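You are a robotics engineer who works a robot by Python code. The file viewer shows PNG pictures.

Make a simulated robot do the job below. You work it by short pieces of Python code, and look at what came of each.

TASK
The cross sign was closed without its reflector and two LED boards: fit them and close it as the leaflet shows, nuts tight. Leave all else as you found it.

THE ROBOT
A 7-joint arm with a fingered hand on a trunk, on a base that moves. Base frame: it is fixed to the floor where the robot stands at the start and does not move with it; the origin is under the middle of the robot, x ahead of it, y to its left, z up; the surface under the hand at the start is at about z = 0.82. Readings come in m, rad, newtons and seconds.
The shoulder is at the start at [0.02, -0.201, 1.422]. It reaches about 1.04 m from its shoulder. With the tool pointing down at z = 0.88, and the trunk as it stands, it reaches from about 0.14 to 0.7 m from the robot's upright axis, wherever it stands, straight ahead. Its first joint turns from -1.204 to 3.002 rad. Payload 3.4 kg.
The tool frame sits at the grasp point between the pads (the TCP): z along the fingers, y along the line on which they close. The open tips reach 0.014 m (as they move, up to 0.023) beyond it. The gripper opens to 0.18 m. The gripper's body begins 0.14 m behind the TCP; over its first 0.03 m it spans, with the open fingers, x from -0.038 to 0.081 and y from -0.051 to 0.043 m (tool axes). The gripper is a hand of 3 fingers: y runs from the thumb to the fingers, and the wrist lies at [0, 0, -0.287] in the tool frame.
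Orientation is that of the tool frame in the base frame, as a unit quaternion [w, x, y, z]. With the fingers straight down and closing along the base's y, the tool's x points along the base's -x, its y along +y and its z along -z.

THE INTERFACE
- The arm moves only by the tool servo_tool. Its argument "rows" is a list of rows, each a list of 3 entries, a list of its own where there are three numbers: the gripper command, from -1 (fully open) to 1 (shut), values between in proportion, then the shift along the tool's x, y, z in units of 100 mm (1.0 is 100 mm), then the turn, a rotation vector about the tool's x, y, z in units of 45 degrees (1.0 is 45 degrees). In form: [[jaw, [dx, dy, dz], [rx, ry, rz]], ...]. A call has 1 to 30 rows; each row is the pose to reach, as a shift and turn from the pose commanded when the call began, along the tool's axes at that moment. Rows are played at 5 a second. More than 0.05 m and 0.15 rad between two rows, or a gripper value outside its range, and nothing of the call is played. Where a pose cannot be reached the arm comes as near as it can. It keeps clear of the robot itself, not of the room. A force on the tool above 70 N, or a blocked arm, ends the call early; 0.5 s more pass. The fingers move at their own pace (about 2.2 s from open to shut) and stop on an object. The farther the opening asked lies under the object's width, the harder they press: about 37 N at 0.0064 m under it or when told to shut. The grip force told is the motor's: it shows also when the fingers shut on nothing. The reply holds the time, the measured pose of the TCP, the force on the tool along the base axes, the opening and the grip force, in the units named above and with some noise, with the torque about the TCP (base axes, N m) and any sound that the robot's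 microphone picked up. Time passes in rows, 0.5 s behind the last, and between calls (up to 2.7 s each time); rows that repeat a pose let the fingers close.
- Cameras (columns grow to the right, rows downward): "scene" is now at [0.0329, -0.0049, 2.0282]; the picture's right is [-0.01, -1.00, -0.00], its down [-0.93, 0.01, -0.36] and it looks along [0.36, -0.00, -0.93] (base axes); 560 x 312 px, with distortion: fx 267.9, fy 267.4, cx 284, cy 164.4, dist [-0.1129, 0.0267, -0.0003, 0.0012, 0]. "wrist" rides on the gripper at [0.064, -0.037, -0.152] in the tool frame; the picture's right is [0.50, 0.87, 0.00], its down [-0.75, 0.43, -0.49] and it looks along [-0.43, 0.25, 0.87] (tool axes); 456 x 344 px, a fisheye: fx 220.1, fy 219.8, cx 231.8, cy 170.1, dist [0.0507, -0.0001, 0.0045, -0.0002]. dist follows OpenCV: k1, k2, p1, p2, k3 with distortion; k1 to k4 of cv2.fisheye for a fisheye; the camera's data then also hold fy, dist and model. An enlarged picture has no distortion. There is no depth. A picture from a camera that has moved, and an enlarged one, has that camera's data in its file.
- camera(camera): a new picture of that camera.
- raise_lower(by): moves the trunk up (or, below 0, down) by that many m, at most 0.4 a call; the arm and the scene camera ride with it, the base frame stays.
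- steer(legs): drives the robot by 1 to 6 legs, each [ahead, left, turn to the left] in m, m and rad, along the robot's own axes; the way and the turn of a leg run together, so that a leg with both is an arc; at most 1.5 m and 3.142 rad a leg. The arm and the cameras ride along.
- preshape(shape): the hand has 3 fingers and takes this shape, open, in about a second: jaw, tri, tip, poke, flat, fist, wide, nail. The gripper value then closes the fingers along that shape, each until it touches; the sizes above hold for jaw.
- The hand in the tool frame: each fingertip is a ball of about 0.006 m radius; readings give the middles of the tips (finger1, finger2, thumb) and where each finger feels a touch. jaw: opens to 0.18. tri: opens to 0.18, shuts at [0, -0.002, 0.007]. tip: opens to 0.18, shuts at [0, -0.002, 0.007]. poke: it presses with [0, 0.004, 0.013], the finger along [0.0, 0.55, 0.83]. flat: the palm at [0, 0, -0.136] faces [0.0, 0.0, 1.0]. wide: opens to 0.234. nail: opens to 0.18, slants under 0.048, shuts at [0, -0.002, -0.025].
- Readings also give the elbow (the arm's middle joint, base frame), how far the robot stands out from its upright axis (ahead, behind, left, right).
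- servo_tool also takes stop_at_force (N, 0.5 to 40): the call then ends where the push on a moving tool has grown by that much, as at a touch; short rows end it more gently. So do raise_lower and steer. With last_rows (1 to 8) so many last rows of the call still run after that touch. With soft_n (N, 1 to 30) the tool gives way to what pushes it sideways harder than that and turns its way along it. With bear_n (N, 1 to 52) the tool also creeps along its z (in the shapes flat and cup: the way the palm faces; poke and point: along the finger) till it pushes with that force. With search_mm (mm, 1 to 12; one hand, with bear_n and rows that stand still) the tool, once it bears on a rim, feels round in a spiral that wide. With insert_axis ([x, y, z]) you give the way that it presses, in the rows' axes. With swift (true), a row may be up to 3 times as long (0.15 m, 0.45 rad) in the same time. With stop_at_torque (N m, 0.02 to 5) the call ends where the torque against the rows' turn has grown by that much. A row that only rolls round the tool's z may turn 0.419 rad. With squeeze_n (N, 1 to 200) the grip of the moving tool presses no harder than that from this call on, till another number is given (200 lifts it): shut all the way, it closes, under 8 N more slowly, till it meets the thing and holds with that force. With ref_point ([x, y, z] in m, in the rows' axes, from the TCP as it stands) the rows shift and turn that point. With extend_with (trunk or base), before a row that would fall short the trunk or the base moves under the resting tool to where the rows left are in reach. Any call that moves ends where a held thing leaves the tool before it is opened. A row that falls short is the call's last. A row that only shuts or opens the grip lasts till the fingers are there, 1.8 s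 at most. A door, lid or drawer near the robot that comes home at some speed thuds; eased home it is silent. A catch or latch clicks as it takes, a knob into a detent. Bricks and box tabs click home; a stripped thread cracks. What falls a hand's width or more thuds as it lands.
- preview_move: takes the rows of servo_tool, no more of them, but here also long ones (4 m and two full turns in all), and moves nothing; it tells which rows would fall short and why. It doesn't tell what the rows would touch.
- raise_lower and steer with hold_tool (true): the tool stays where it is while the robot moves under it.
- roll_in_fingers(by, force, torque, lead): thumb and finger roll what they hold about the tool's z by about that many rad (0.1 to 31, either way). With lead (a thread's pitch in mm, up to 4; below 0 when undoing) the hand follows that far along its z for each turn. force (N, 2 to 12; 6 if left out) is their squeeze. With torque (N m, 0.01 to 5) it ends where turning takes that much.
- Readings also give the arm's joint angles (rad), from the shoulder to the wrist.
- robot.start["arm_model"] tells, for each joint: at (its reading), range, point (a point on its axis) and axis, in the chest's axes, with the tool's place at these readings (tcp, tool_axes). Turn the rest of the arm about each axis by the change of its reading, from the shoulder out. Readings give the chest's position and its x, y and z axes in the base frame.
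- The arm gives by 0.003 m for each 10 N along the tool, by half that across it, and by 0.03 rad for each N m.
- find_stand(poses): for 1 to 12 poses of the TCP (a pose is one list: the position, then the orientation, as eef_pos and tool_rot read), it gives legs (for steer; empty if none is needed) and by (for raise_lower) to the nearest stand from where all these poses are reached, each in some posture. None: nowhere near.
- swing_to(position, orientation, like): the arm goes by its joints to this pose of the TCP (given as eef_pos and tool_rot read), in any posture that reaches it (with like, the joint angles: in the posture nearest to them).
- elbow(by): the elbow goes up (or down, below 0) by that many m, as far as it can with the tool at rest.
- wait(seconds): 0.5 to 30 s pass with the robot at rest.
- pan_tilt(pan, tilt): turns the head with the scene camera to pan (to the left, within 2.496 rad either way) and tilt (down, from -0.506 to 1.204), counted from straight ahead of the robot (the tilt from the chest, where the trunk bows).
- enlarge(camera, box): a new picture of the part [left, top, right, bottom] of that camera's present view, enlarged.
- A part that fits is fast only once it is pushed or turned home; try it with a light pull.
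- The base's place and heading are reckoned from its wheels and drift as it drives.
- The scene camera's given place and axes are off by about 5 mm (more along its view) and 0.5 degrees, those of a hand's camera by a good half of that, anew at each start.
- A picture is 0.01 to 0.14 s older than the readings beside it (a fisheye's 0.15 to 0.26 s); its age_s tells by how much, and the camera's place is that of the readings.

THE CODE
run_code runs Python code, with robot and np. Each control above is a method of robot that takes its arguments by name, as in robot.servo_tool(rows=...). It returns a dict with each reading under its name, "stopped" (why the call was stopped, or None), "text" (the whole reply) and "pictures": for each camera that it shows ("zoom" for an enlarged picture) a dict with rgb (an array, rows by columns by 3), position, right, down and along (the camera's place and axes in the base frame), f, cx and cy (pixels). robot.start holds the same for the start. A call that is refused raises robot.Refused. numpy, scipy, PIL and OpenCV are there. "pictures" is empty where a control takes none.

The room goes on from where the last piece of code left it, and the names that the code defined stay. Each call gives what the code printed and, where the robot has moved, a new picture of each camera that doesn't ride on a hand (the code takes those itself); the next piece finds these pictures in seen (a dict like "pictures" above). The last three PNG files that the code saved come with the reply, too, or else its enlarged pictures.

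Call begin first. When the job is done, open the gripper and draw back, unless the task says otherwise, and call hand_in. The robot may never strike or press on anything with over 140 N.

Request:
begin()

```text
The code runs in /workdir/runs/start0.
clock: 0.0
eef_pos: [0.5713, -0.0662, 0.9493]
tool_rot: [-0.001, 0.0, 1.0, 0.0]
force: [-0.4, -0.7, 0.3]
ft_torque: [0.01, -0.01, 0.0]
width: 0.18
gripper_force: 0.0
shape: jaw
fingertips: [[0.0828, 0.047, 0.0074], [-0.0825, 0.0475, 0.0072], [-0.0005, -0.095, 0.0064]]
joint angles: [0.576, 0.035, -0.56, 1.55, 0.353, -2.012, -0.944]
elbow: [0.2509, -0.1964, 1.1132]
trunk travel left (down, up): [-0.528, 0.015]
robot x, y, heading: [-0.001, -0.005, 0.004]
stands out: [0.664, 0.27, 0.257, 0.276]
chest position: [0.0042, -0.0028, 1.4211]
chest axes: [[1.0, 0.0, -0.0028], [0.0, 1.0, 0.0022], [0.0028, -0.0022, 1.0]]
head pan, tilt: [-0.014, 1.201]
at 0 s; pictures: scene
```

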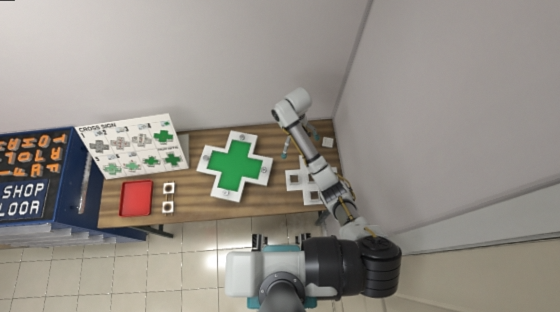

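```python
print(robot.start.keys())
print(robot.start['arm_model'])
from PIL import Image
def sv(r,name,cam='zoom'):
    p=r['pictures'][cam]; Image.fromarray(p['rgb']).save(name); return p
r=robot.enlarge(camera='scene',box=[70,105,200,185]); p=sv(r,'a.png'); print(r['text'], p['rgb'].shape)
r=robot.enlarge(camera='scene',box=[180,120,290,210]); sv(r,'b.png')
r=robot.enlarge(camera='scene',box=[260,120,360,215]); sv(r,'c.png')
```

```text
dict_keys(['stopped', 'text', 'clock', 'eef_pos', 'tool_rot', 'force', 'ft_torque', 'width', 'gripper_force', 'shape', 'fingertips', 'joint angles', 'elbow', 'trunk travel left (down, up)', 'robot x, y, heading', 'stands out', 'chest position', 'chest axes', 'head pan, tilt', 'pictures', 'arm_model'])
{'at': [0.57561, 0.0356, -0.56043, 1.54968, 0.35291, -2.01202, -0.94492], 'range': [[-1.15192, 2.96706], [-0.40143, 2.56563], [-2.56563, 2.56563], [0.03491, 2.51327], [-2.86234, 2.86234], [-2.00713, 2.00713], [-3.00197, 3.00197]], 'point': [[0.016, -0.1229, 0.0009], [0.016, -0.1978, 0.001], [0.0791, -0.2021, -0.0956], [0.2494, -0.1951, -0.3066], [0.3495, -0.1363, -0.2851], [0.565, -0.0618, -0.1813], [0.5652, -0.062, -0.2363]], 'axis': [[0.0, -1.0, 0.0022], [-0.8373, -0.0012, -0.5467], [0.5464, -0.0375, -0.8367], [0.4285, -0.8458, 0.3178], [0.731, 0.5313, 0.4282], [0.5857, -0.8105, 0.0058], [0.0044, -0.004, -1.0]], 'slides': [False, False, False, False, False, False, False], 'tcp': [0.5662, -0.0629, -0.4685], 'tool_axes': [[-1.0, 0.0002, -0.0044], [0.0002, 1.0, -0.004], [0.0044, -0.004, -1.0]]}
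3.60 times; it has an f, cx and cy of its own (312, 560, 3)
at 0 s; pictures: a.png, b.png, c.png
```

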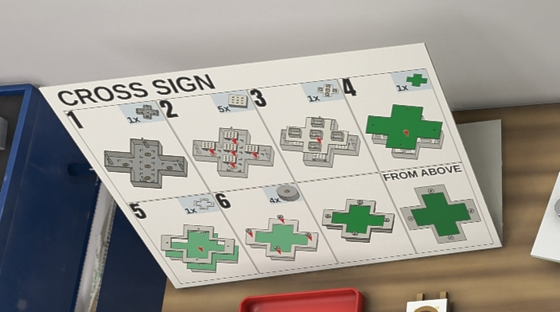

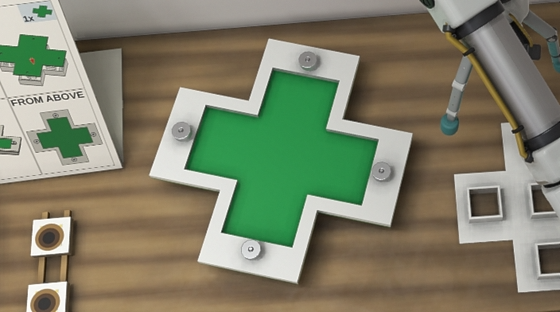

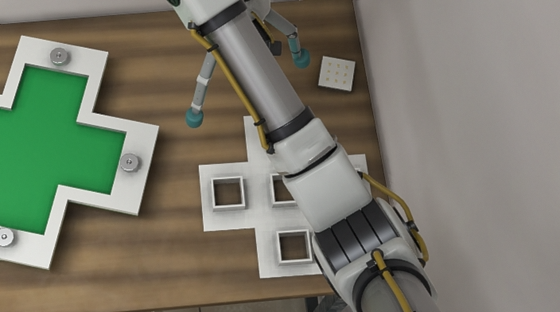

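```python
def zoom(box,name,cam='scene',k=2):
    r=robot.enlarge(camera=cam,box=box); p=r['pictures']['zoom']
    im=Image.fromarray(p['rgb']); im=im.resize((im.width*k,im.height*k),Image.LANCZOS); im.save(name); return p
zoom([80,118,140,155],'a.png');zoom([125,112,185,149],'b.png');zoom([95,145,190,182],'c.png')
```

```text
at 0 s; pictures: a.png, b.png, c.png
```

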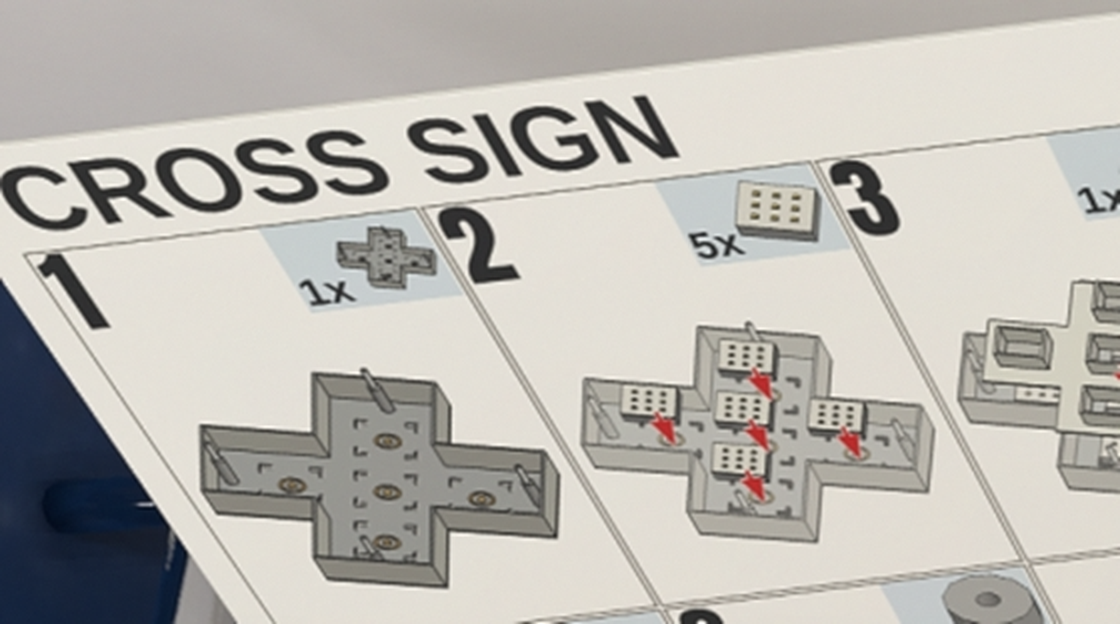

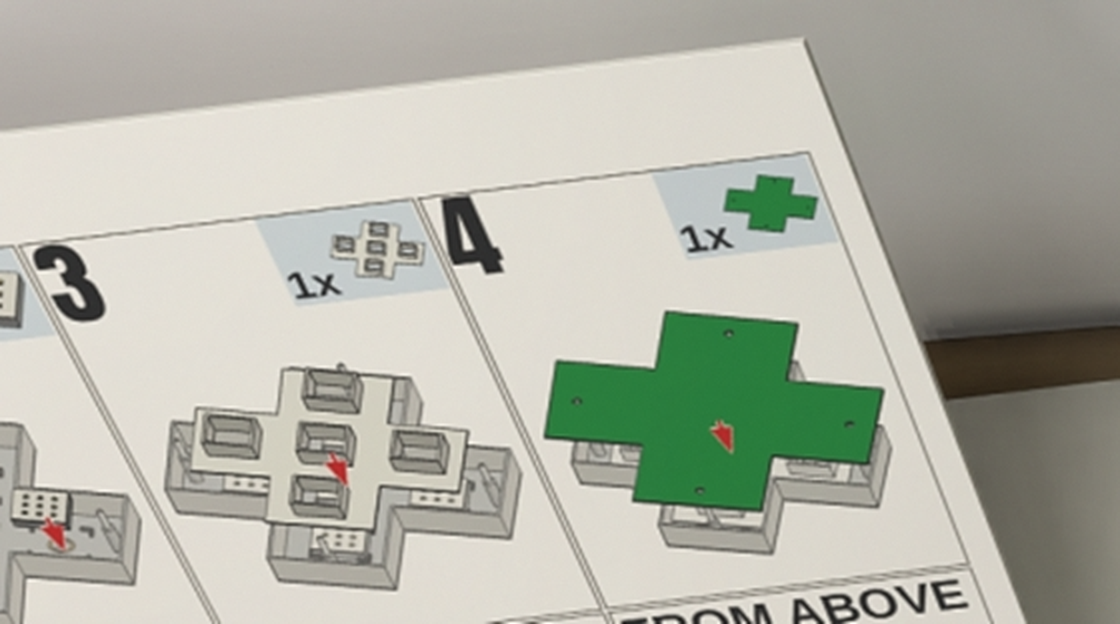

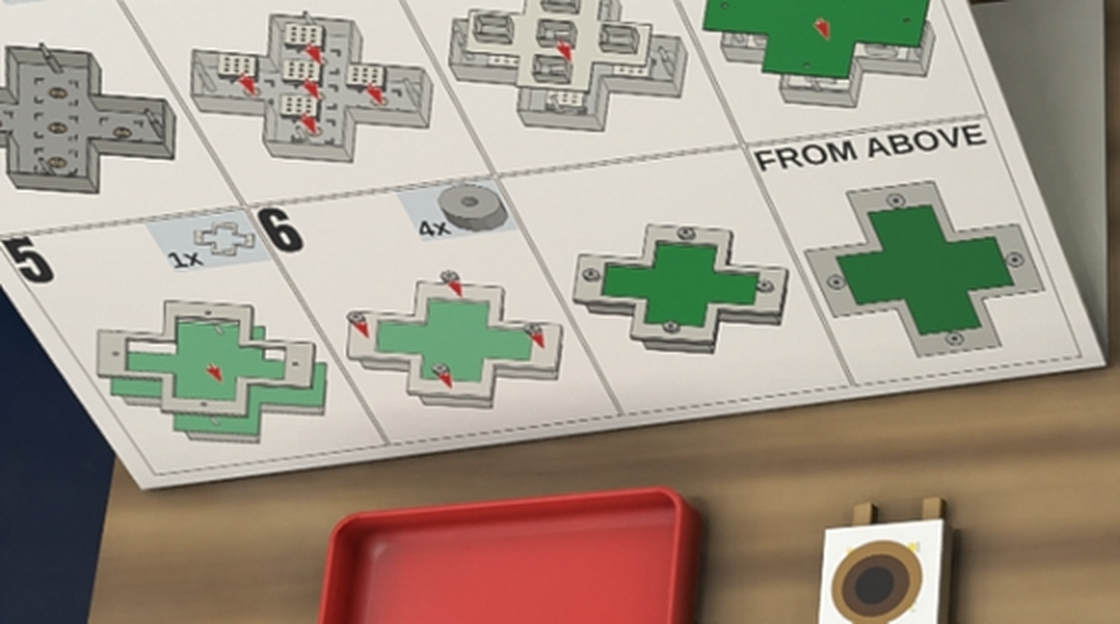

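```python
zoom([105,170,195,222],'a.png');zoom([150,175,190,220],'b.png');zoom([310,128,345,155],'c.png')
```

```text
at 0 s; pictures: a.png, b.png, c.png
```

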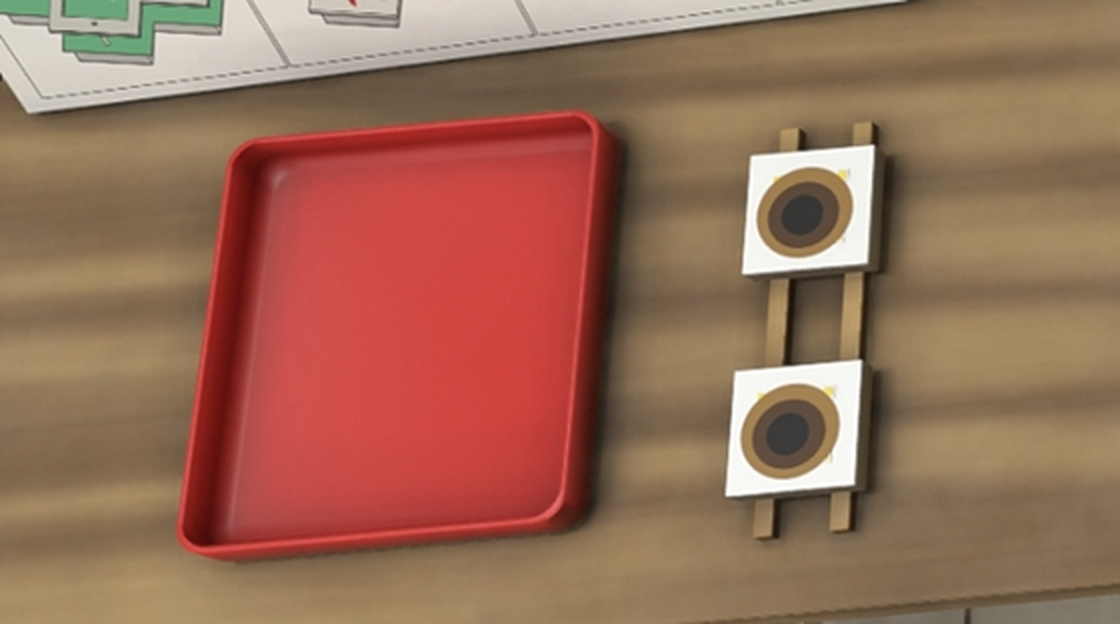

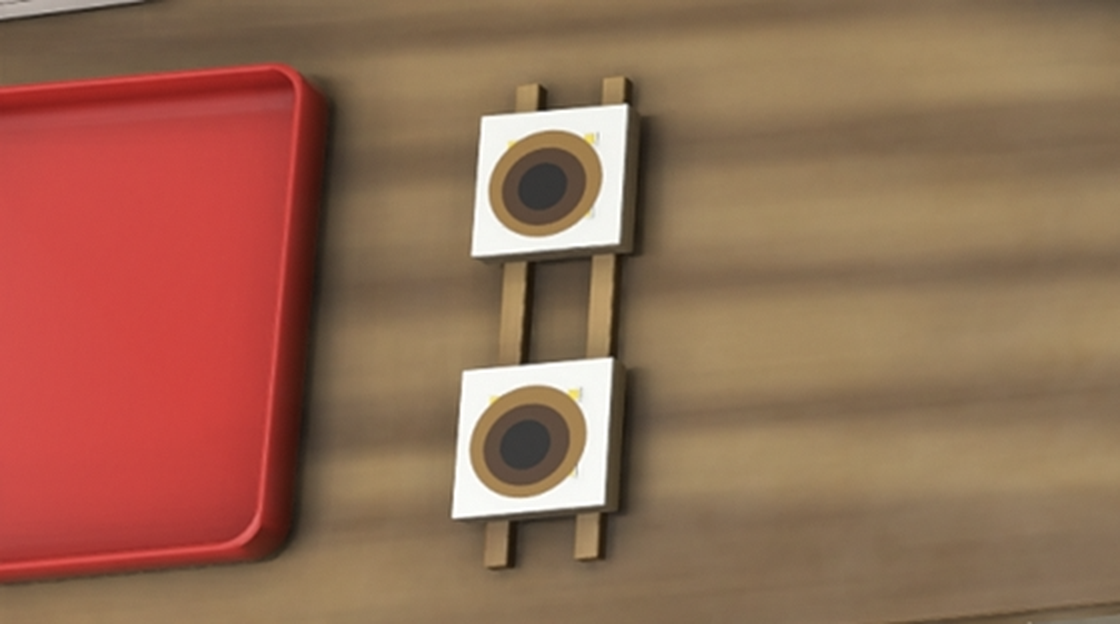

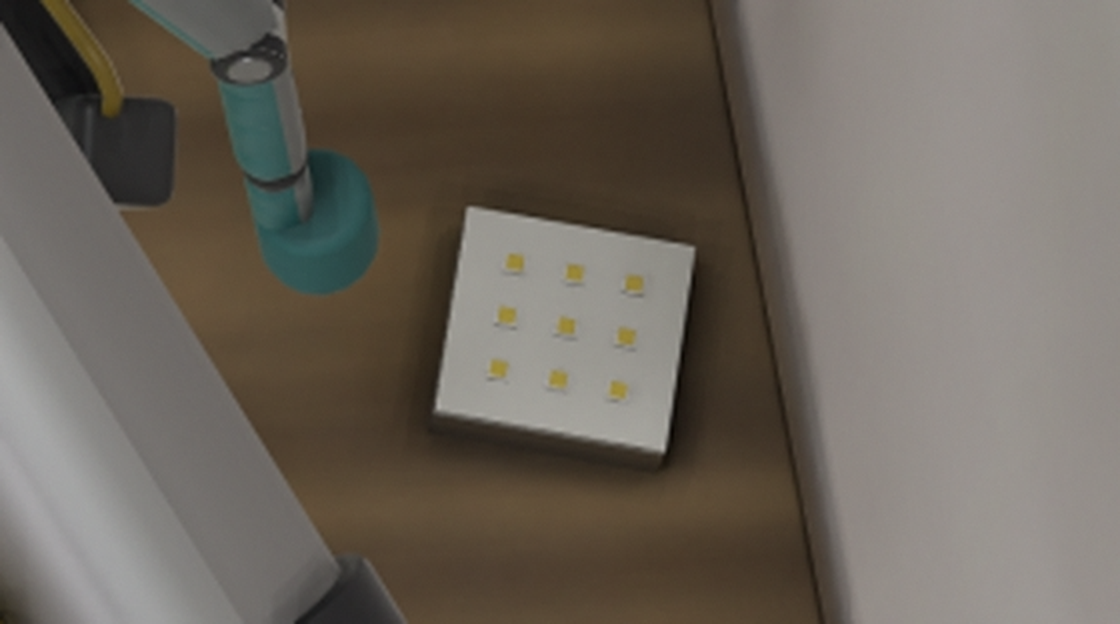

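```python
def cam(name,c='wrist',k=2):
    r=robot.camera(camera=c); p=r['pictures'][c]
    im=Image.fromarray(p['rgb']); im=im.resize((im.width*k,im.height*k),Image.LANCZOS); im.save(name); return p
p=cam('a.png'); print({k:v for k,v in p.items() if k!='rgb'})
p=cam('b.png','scene'); print({k:v for k,v in p.items() if k!='rgb'})
```

```text
{'position': array([ 0.5083, -0.1039,  1.1025]), 'right': array([-0.5009,  0.8655,  0.002 ]), 'down': array([0.7542, 0.4353, 0.4917]), 'along': array([ 0.4246,  0.2478, -0.8708]), 'f': 220.1, 'cx': 231.8, 'cy': 170.1, 'fy': 219.8, 'dist': array([ 0.0507, -0.0001,  0.0045, -0.0002]), 'model': 'fisheye', 'age_s': 0.177}
{'position': array([ 0.0329, -0.0049,  2.0282]), 'right': array([-0.0143, -0.9999, -0.0022]), 'down': array([-0.9329,  0.0142, -0.3597]), 'along': array([ 0.3597, -0.0031, -0.9331]), 'f': 267.9, 'cx': 284.0, 'cy': 164.4, 'fy': 267.4, 'dist': array([-0.1129,  0.0267, -0.0003,  0.0012,  0.    ]), 'model': 'radial', 'age_s': 0.038}
at 0 s; pictures: a.png, b.png
```

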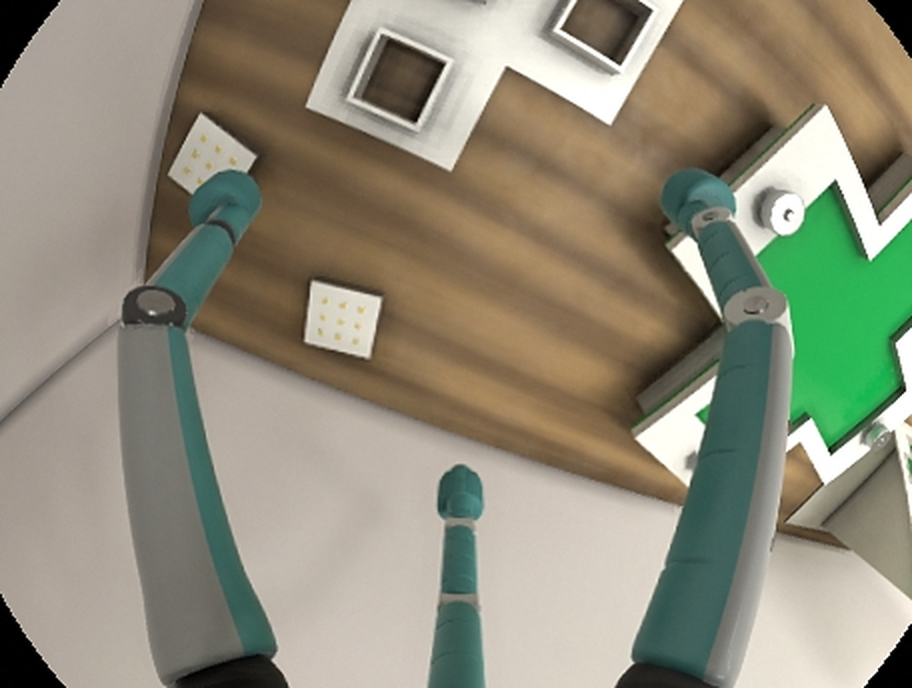

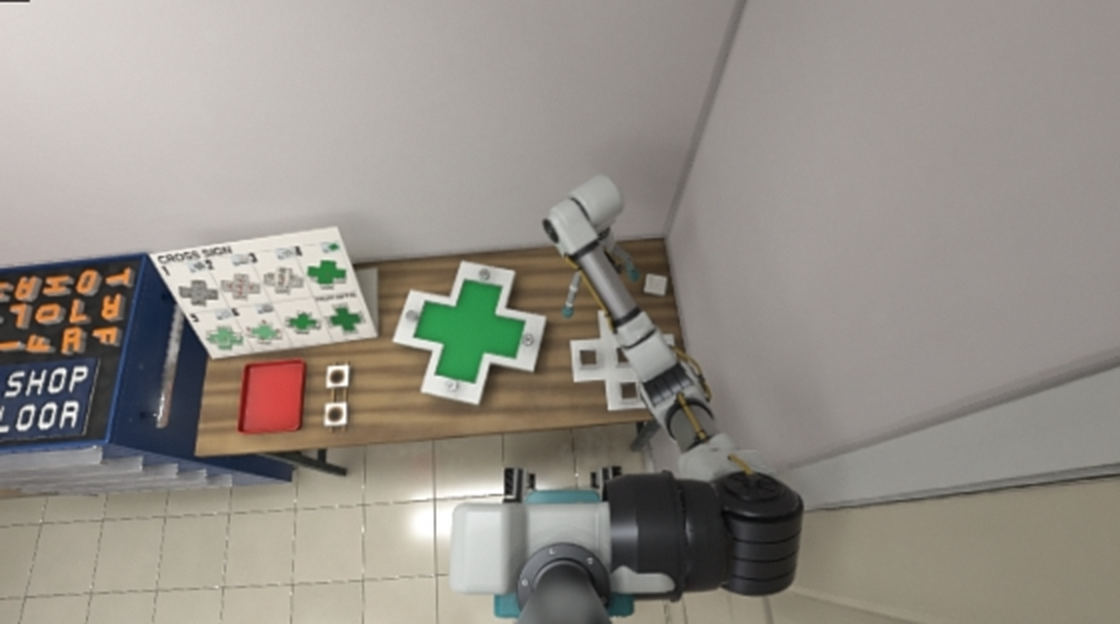

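```python
import cv2
from scipy.spatial.transform import Rotation as Rot
def ray(p,u,v):
    K=np.array([[p['f'],0,p['cx']],[0,p.get('fy',p['f']),p['cy']],[0,0,1.]])
    pt=np.array([[[u,v]]],float)
    if p.get('model')=='fisheye': n=cv2.fisheye.undistortPoints(pt,K,np.array(p['dist'],float))[0,0]
    elif p.get('dist') is not None and p.get('model')=='radial':
        n=cv2.undistortPointsIter(pt,K,np.array(p['dist'],float),None,None,(3,100,1e-9))[0,0]
    else: n=np.array([(u-p['cx'])/p['f'],(v-p['cy'])/p.get('fy',p['f'])])
    d=n[0]*p['right']+n[1]*p['down']+p['along']; return d/np.linalg.norm(d)
def bp(p,u,v,z):
    d=ray(p,u,v); return p['position']+d*(z-p['position'][2])/d[2]
def proj(p,X):
    X=np.atleast_2d(np.array(X,float))-p['position']
    c=np.stack([X@p['right'],X@p['down'],X@p['along']],1)
    K=np.array([[p['f'],0,p['cx']],[0,p.get('fy',p['f']),p['cy']],[0,0,1.]])
    if p.get('model')=='fisheye':
        r=np.hypot(c[:,0],c[:,1]); th=np.arctan2(r,c[:,2]); k=p['dist']
        td=th*(1+k[0]*th**2+k[1]*th**4+k[2]*th**6+k[3]*th**8)
        s=td/np.maximum(r,1e-12); return np.stack([K[0,0]*c[:,0]*s+K[0,2],K[1,1]*c[:,1]*s+K[1,2]],1)
    if p.get('model')=='radial':
        return cv2.projectPoints(c,np.zeros(3),np.zeros(3),K,np.array(p['dist'],float))[0][:,0]
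    return np.stack([K[0,0]*c[:,0]/c[:,2]+K[0,2],K[1,1]*c[:,1]/c[:,2]+K[1,2]],1)
def tri(obs):
    A=np.zeros((3,3));b=np.zeros(3)
    for p,u,v in obs:
        d=ray(p,u,v);M=np.eye(3)-np.outer(d,d);A+=M;b+=M@p['position']
    X=np.linalg.solve(A,b)
    return X,[np.linalg.norm(np.cross(X-p['position'],ray(p,u,v))) for p,u,v in obs]
np.set_printoptions(precision=4,suppress=True,linewidth=150)
S0=p
W0=robot.camera(camera='wrist')['pictures']['wrist']
for n,(u,v) in dict(tbl_FR=(665,238),tbl_NL=(196,456),tbl_NR=(640,421),tblFar=(400,265),board1=(655,284),refl_L=(587,358),refl_N=(628,391),tray=(272,397),b1=(337,376),b2=(335,414),leafR=(376,336),leafL=(212,358),leafbackR=(378,268)).items():
    print(n,bp(S0,u/2,v/2,0.82))
for n,(u,v) in dict(nF=(484.5,274),nL=(413,316),nN=(453,385),nR=(528,340)).items(): print(n,bp(S0,u/2,v/2,0.87))
print(tri([(S0,655/2,284/2),(W0,212/2,155/2)]))
print(tri([(S0,528/2,340/2),(W0,785/2,213/2)]))
print(bp(W0,343/2,319/2,.83))
```

```text
tbl_FR [ 0.7485 -0.2649  0.82  ]
tbl_NL [0.191  0.8701 0.82  ]
tbl_NR [ 0.2708 -0.1695  0.82  ]
tblFar [0.6813 0.4207 0.82  ]
board1 [ 0.6158 -0.2285  0.82  ]
refl_L [ 0.4237 -0.0528  0.82  ]
refl_N [ 0.3417 -0.1457  0.82  ]
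tray [0.3341 0.702  0.82  ]
b1 [0.3857 0.5457 0.82  ]
b2 [0.2933 0.5384 0.82  ]
leafR [0.4868 0.4607 0.82  ]
leafL [0.4337 0.8812 0.82  ]
leafbackR [0.674  0.4779 0.82  ]
nF [0.625  0.1916 0.87  ]
nL [0.5174 0.3573 0.87  ]
nN [0.3479 0.2512 0.87  ]
nR [0.4531 0.0837 0.87  ]
(array([ 0.5908, -0.2188,  0.869 ]), [np.float64(0.001293542711864751), np.float64(0.0012935427118647104)])
(array([0.4483, 0.0819, 0.8797]), [np.float64(0.0015434035213240254), np.float64(0.001543403521323928)])
[ 0.6689 -0.1088  0.83  ]
at 0 s; pictures: none, as the robot has not moved
```

```python
import time
r=robot.pan_tilt(pan=1.0,tilt=0.8); cam('a.png','scene')
r=robot.pan_tilt(pan=2.2,tilt=0.8); cam('b.png','scene')
r=robot.pan_tilt(pan=-1.3,tilt=1.1); cam('c.png','scene')
r=robot.pan_tilt(pan=0,tilt=1.2); print(r['text'])
```

```text
clock: 8.7
eef_pos: [0.5713, -0.0661, 0.949]
tool_rot: [-0.001, 0.0, 1.0, 0.001]
force: [0.9, -0.1, 0.5]
ft_torque: [-0.01, -0.02, -0.01]
width: 0.18
gripper_force: 0.1
shape: jaw
fingertips: [[0.0828, 0.047, 0.0074], [-0.0825, 0.0475, 0.0072], [-0.0005, -0.095, 0.0064]]
joint angles: [0.576, 0.035, -0.56, 1.548, 0.354, -2.012, -0.946]
elbow: [0.2509, -0.1964, 1.1132]
trunk travel left (down, up): [-0.528, 0.015]
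robot x, y, heading: [-0.001, -0.005, 0.004]
stands out: [0.664, 0.27, 0.257, 0.276]
chest position: [0.0042, -0.0028, 1.4211]
chest axes: [[1.0, 0.0, -0.0028], [0.0, 1.0, 0.0022], [0.0028, -0.0022, 1.0]]
head pan, tilt: [-0.002, 1.199]
at 9 s; pictures: scene, a.png, b.png, c.png
```

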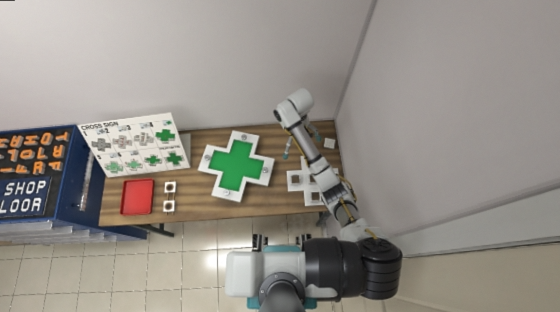

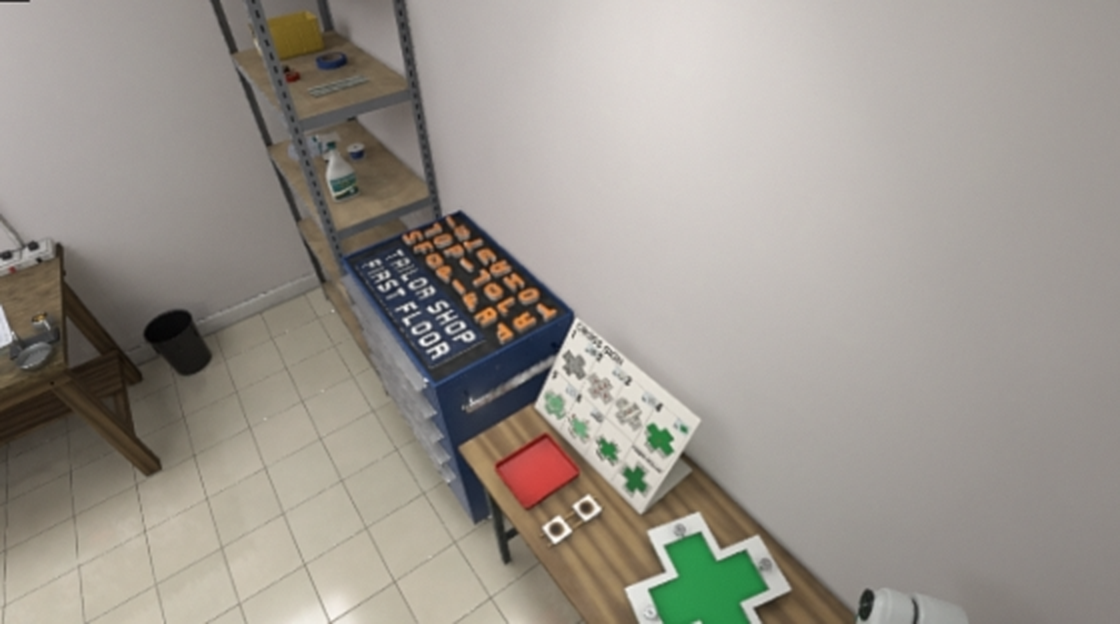

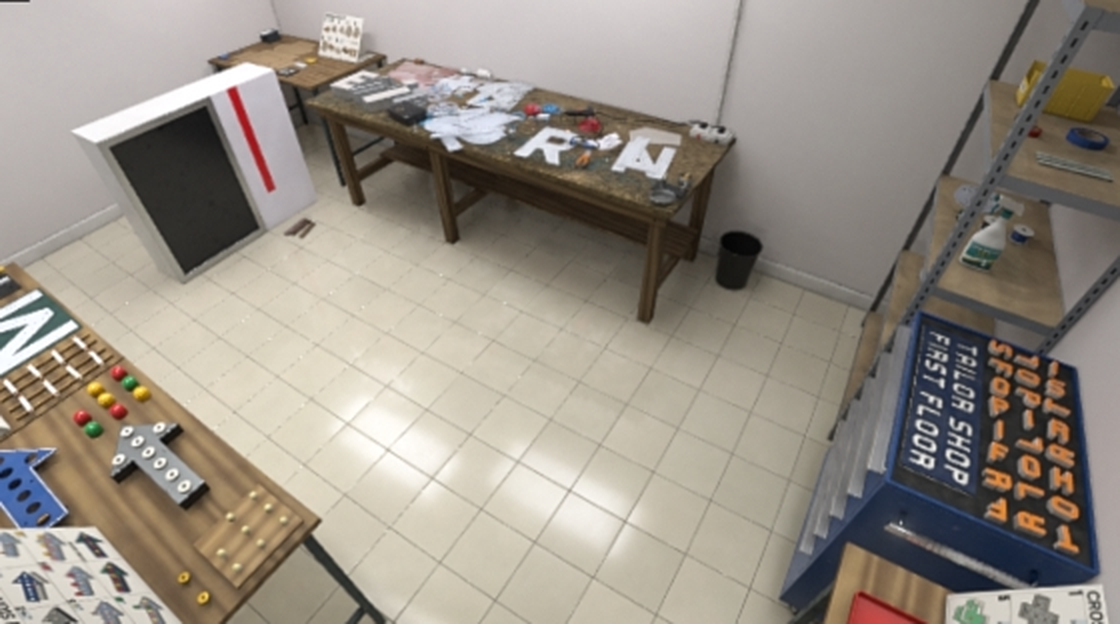

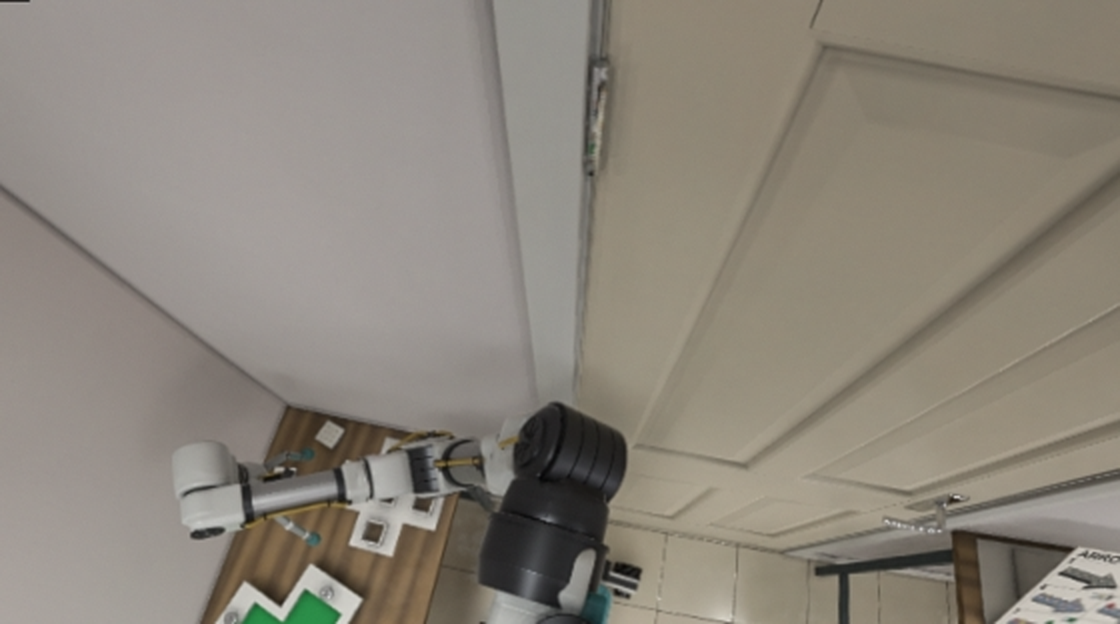

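```python
ST={'r':r,'jaw':-1.0}
LOG=[]
def upd(r):
    if 'eef_pos' in r: ST['r']=r
    LOG.append(r.get('text'))
    return r
def pose():
    r=ST['r'];q=r['tool_rot'];return np.array(r['eef_pos'],float),Rot.from_quat([q[1],q[2],q[3],q[0]])
R0=Rot.from_quat([0,1,0,0])
def down(yaw): return Rot.from_euler('z',yaw,degrees=True)*R0
def quat(R): q=R.as_quat(); return [float(q[3]),float(q[0]),float(q[1]),float(q[2])]
def J(w): return float(np.clip(1-2*w/0.18,-1,1))
def brief(r=None):
    r=r or ST['r']; p,R=pose()
    e=(R*R0.inv()).as_euler('zyx',degrees=True)
    print('t',r['clock'],'pos',p,'ypr',e.round(1),'F',r['force'],'T',r['ft_torque'],'w',r['width'],'gf',r['gripper_force'],'stop',r['stopped'])
    print('   q',r['joint angles'],'elbow',r['elbow'],'out',r['stands out'])
    t=r['text']
    for l in t.split('\n'):
        if not l.startswith(('clock','eef_pos','tool_rot','force:','ft_torque','width','gripper_force','shape','fingertips','joint angles','elbow','trunk travel','robot x','stands out','chest','head pan')) and l.strip(): print('   >',l)
def mkrows(pos,R,jaw,step,astep,p0=None,Rs=None,hold=0,nmin=1):
    if p0 is None: p0,Rs=pose()
    d=Rs.inv().apply(np.array(pos,float)-p0); rv=(Rs.inv()*R).as_rotvec()
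    n=int(max(nmin,np.ceil(np.linalg.norm(d)/step),np.ceil(np.linalg.norm(rv)/astep)))
    rows=[[jaw,(d*(i+1)/n/0.1).tolist(),(rv*(i+1)/n/(np.pi/4)).tolist()] for i in range(n)]
    return rows+[rows[-1]]*hold
def mv(pos=None,R=None,jaw=None,step=0.025,astep=0.1,hold=0,quiet=False,nmin=1,**kw):
    p0,Rs=pose()
    if pos is None: pos=p0
    if R is None: R=Rs
    if jaw is None: jaw=ST['jaw']
    ST['jaw']=jaw
    while True:
        rows=mkrows(pos,R,jaw,step,astep,hold=hold,nmin=nmin)
        r=upd(robot.servo_tool(rows=rows[:30],**kw))
        if len(rows)<=30 or r['stopped']: break
        p1,R1=pose()
        if np.linalg.norm(p1-p0)<1e-3 and (R1*Rs.inv()).magnitude()<0.01: break
        p0,Rs=p1,R1
    if not quiet or r['stopped']: brief(r)
    return r
def pv(pos,R):
    r=robot.preview_move(rows=mkrows(pos,R,ST['jaw'],0.05,0.2)[:30]); print(r['text']); return r
r=upd(robot.steer(legs=[[-0.02,0.3,0]])); brief(); print(r['text'])
p=cam('a.png')
```

```text
t 11.6 pos [0.5503 0.2337 0.9488] ypr [-0.1  0.1  0.1] F [1.3, 0.8, -0.4] T [0.03, -0.04, -0.01] w 0.18 gf 0.0 stop None
   q [0.572, 0.044, -0.552, 1.555, 0.36, -2.011, -0.953] elbow [0.2314, 0.1011, 1.115] out [0.664, 0.275, 0.255, 0.271]
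clock: 11.6
eef_pos: [0.5503, 0.2337, 0.9488]
tool_rot: [-0.001, 0.001, 1.0, 0.001]
force: [1.3, 0.8, -0.4]
ft_torque: [0.03, -0.04, -0.01]
width: 0.18
gripper_force: 0.0
shape: jaw
fingertips: [[0.0828, 0.047, 0.0074], [-0.0825, 0.0475, 0.0072], [-0.0005, -0.095, 0.0064]]
joint angles: [0.572, 0.044, -0.552, 1.555, 0.36, -2.011, -0.953]
elbow: [0.2314, 0.1011, 1.115]
trunk travel left (down, up): [-0.528, 0.015]
robot x, y, heading: [-0.0211, 0.3066, -0.004]
stands out: [0.664, 0.275, 0.255, 0.271]
chest position: [-0.0178, 0.3053, 1.4211]
chest axes: [[1.0, -0.0014, -0.0028], [0.0014, 1.0, -0.0018], [0.0028, 0.0018, 1.0]]
head pan, tilt: [-0.002, 1.199]
at 12 s; pictures: scene, a.png
```

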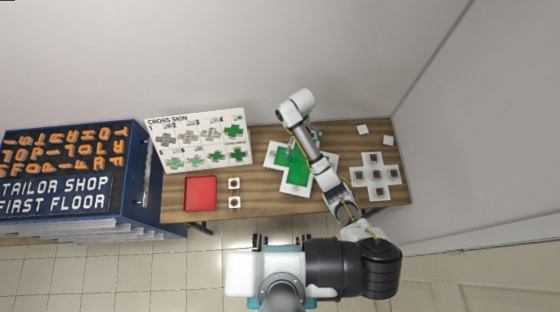

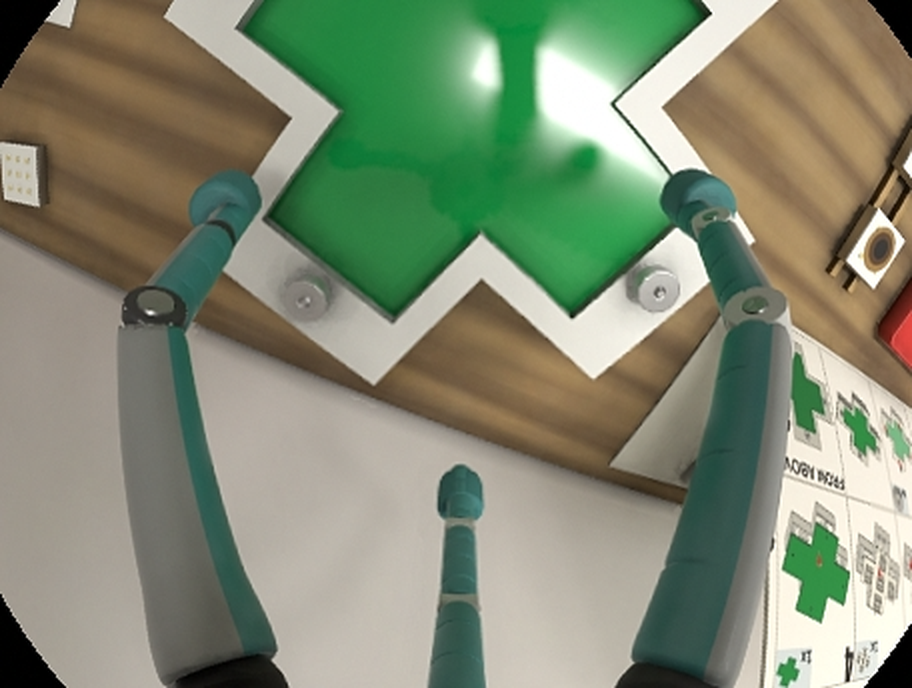

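```python
W1=p
S1=seen['scene']
zoom([335,115,425,215],'a.png')
z=zoom([120,115,190,175],'b.png','wrist')
z=zoom([290,70,400,175],'c.png','wrist')
print({k:v for k,v in z.items() if k!='rgb'},z['rgb'].shape)
```

```text
{'position': array([0.4869, 0.1962, 1.102 ]), 'right': array([-0.4994,  0.8664,  0.0014]), 'down': array([0.7549, 0.4344, 0.4914]), 'along': array([ 0.4251,  0.2465, -0.8709]), 'f': 632.5, 'cx': -170.8, 'cy': 406.0, 'age_s': 0.166} (456, 456, 3)
at 12 s; pictures: a.png, b.png, c.png
```

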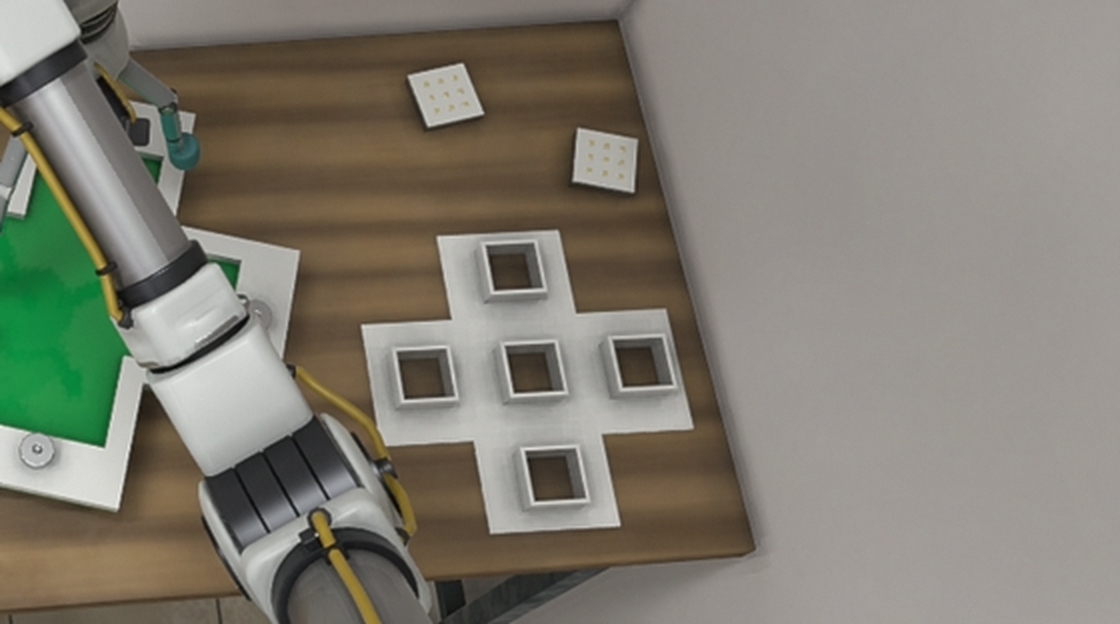

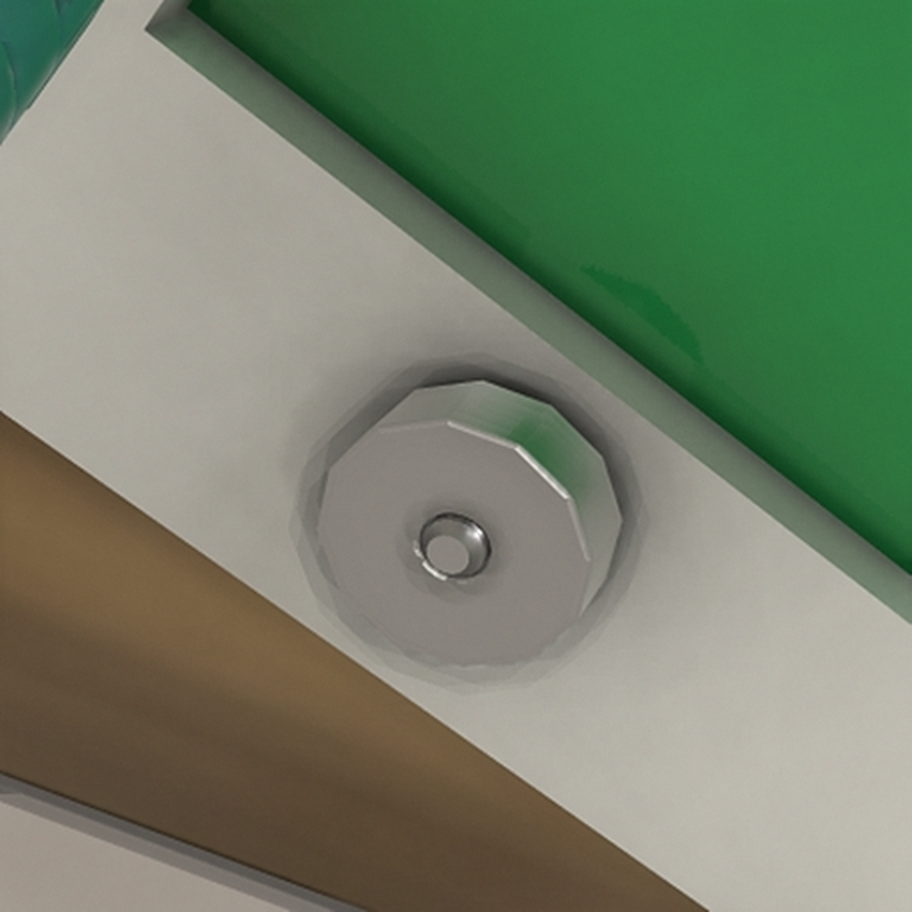

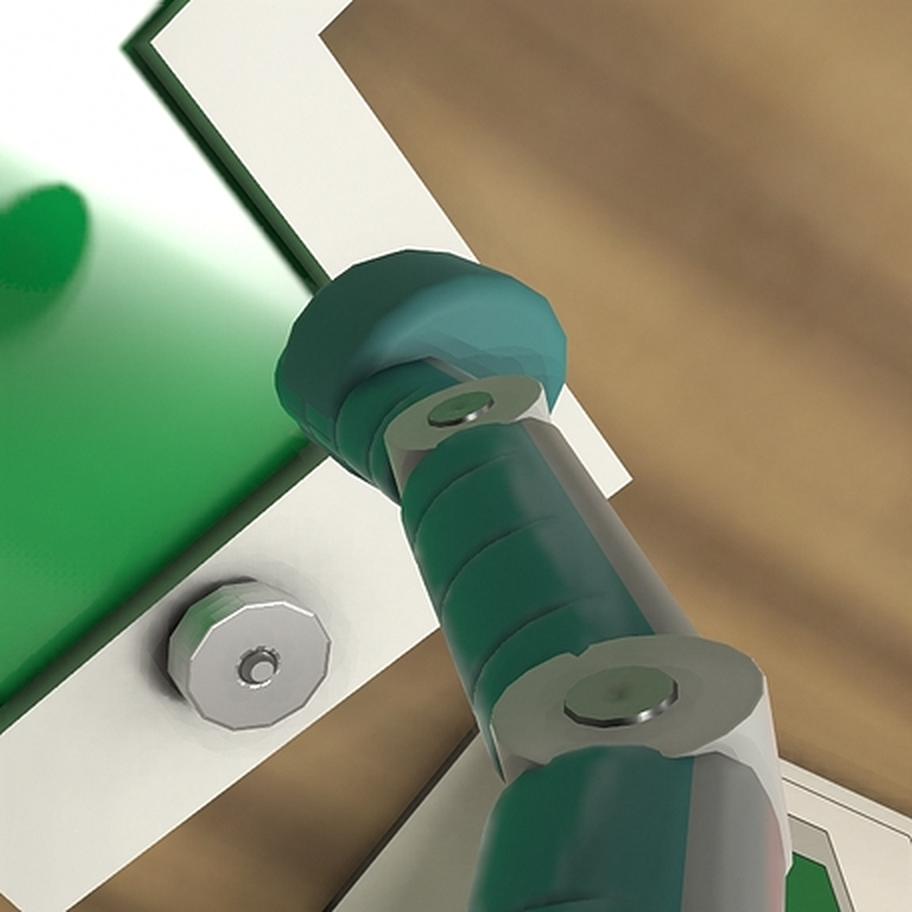

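```python
pv([0.48,0.22,0.97],down(0))
pv([0.35,0.25,0.97],down(0))
pv([0.48,0.22,1.05],down(0))
z=zoom([85,70,140,125],'a.png','wrist')
z=zoom([205,222,260,277],'b.png','wrist')
```

```text
every row is in reach
fingertips at the last pose, as now bent (base frame): [[0.396, 0.269, 0.964], [0.562, 0.269, 0.964], [0.479, 0.125, 0.964]]
every row is in reach
fingertips at the last pose, as now bent (base frame): [[0.266, 0.299, 0.964], [0.432, 0.299, 0.964], [0.349, 0.155, 0.964]]
every row is in reach
fingertips at the last pose, as now bent (base frame): [[0.396, 0.269, 1.044], [0.562, 0.269, 1.044], [0.479, 0.125, 1.044]]
at 12 s; pictures: scene, a.png, b.png
```

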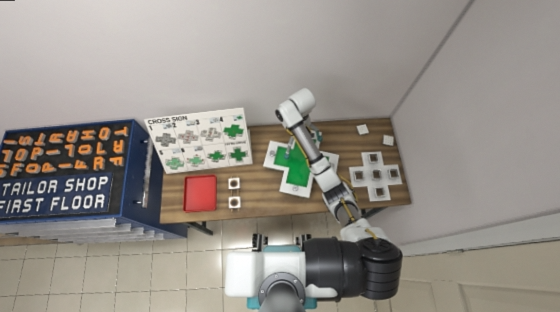

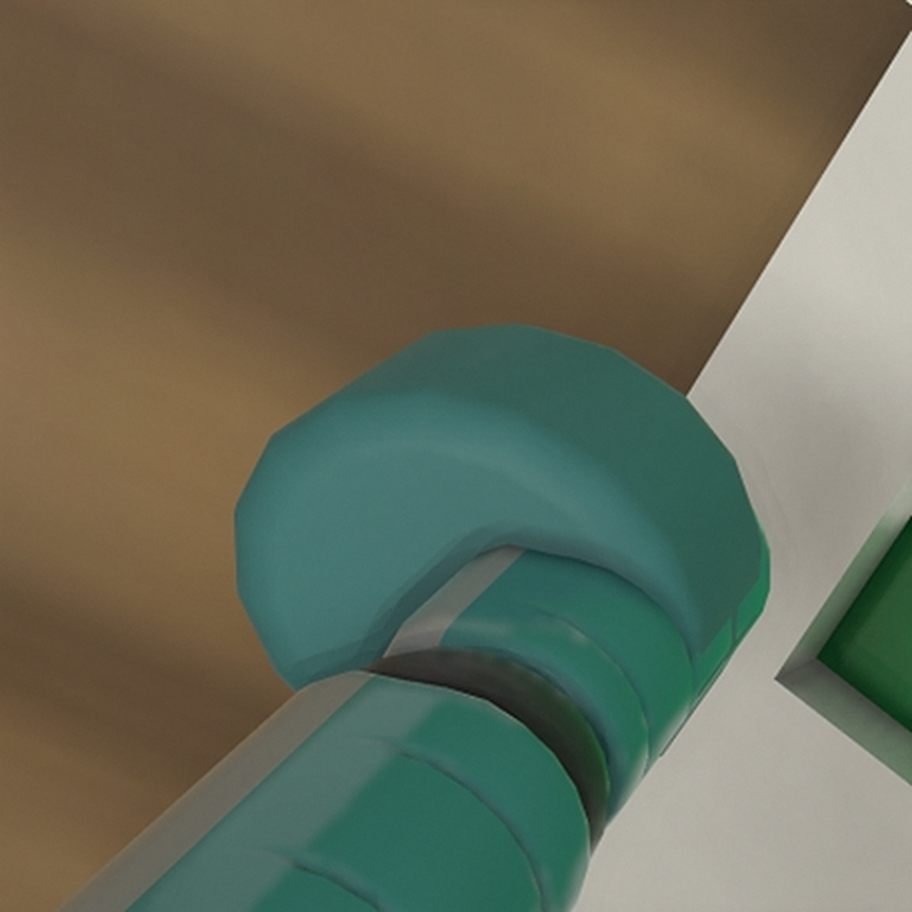

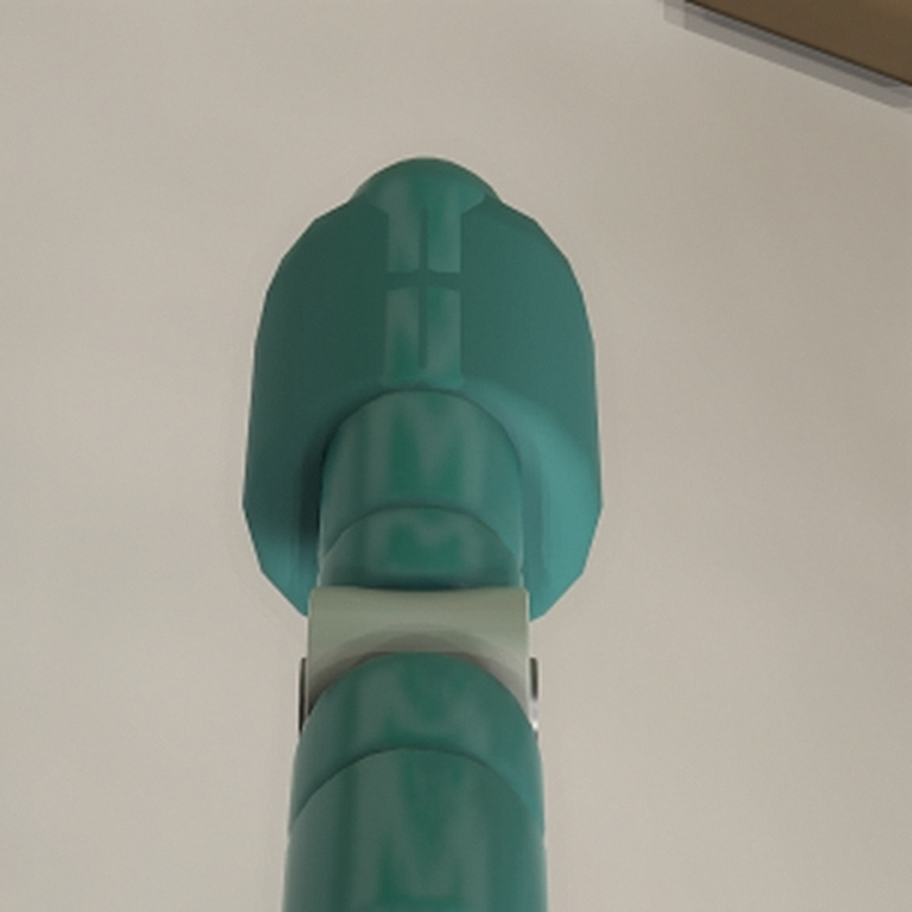

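```python
VIEWS=[]
def view(name=None,k=2):
    r=robot.camera(camera='wrist'); p=dict(r['pictures']['wrist']); 
    if 'eef_pos' in r: upd(r)
    p['tp'],p['tR']=pose(); VIEWS.append(p)
    if name:
        im=Image.fromarray(p['rgb']); im=im.resize((im.width*k,im.height*k),Image.LANCZOS); im.save(name)
    return p
mv([0.50,0.22,1.02],down(0),hold=2)
print(robot.camera(camera='wrist').keys())
view('a.png')
mv([0.46,0.22,1.02],down(45),hold=2)
view('b.png')
```

```text
t 13.1 pos [0.5004 0.2291 1.0214] ypr [-0.1  0.1 -0.3] F [0.4, 1.1, 0.6] T [-0.03, 0.01, 0.0] w 0.18 gf 0.0 stop None
   q [0.764, 0.4, -0.887, 1.915, 0.911, -2.019, -0.475] elbow [0.264, -0.023, 1.1744] out [0.614, 0.274, 0.253, 0.403]
   > mean force: [-0.66, 0.15, -0.15]
   > joints allow a turn about the tool's z of: [3.491, -2.618]
dict_keys(['stopped', 'text', 'taken', 'pictures'])
t 16.0 pos [0.4584 0.2118 1.0199] ypr [45.  -0.3  0.4] F [0.3, -0.1, 1.2] T [-0.02, -0.01, 0.01] w 0.18 gf 0.0 stop None
   q [1.021, 0.646, -1.264, 2.094, 1.164, -1.738, -1.014] elbow [0.2773, -0.1082, 1.2614] out [0.558, 0.274, 0.255, 0.488]
   > mean force: [0.19, 0.17, -0.21]
   > joints allow a turn about the tool's z of: [4.189, -2.094]
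at 16 s; pictures: scene, a.png, b.png
```

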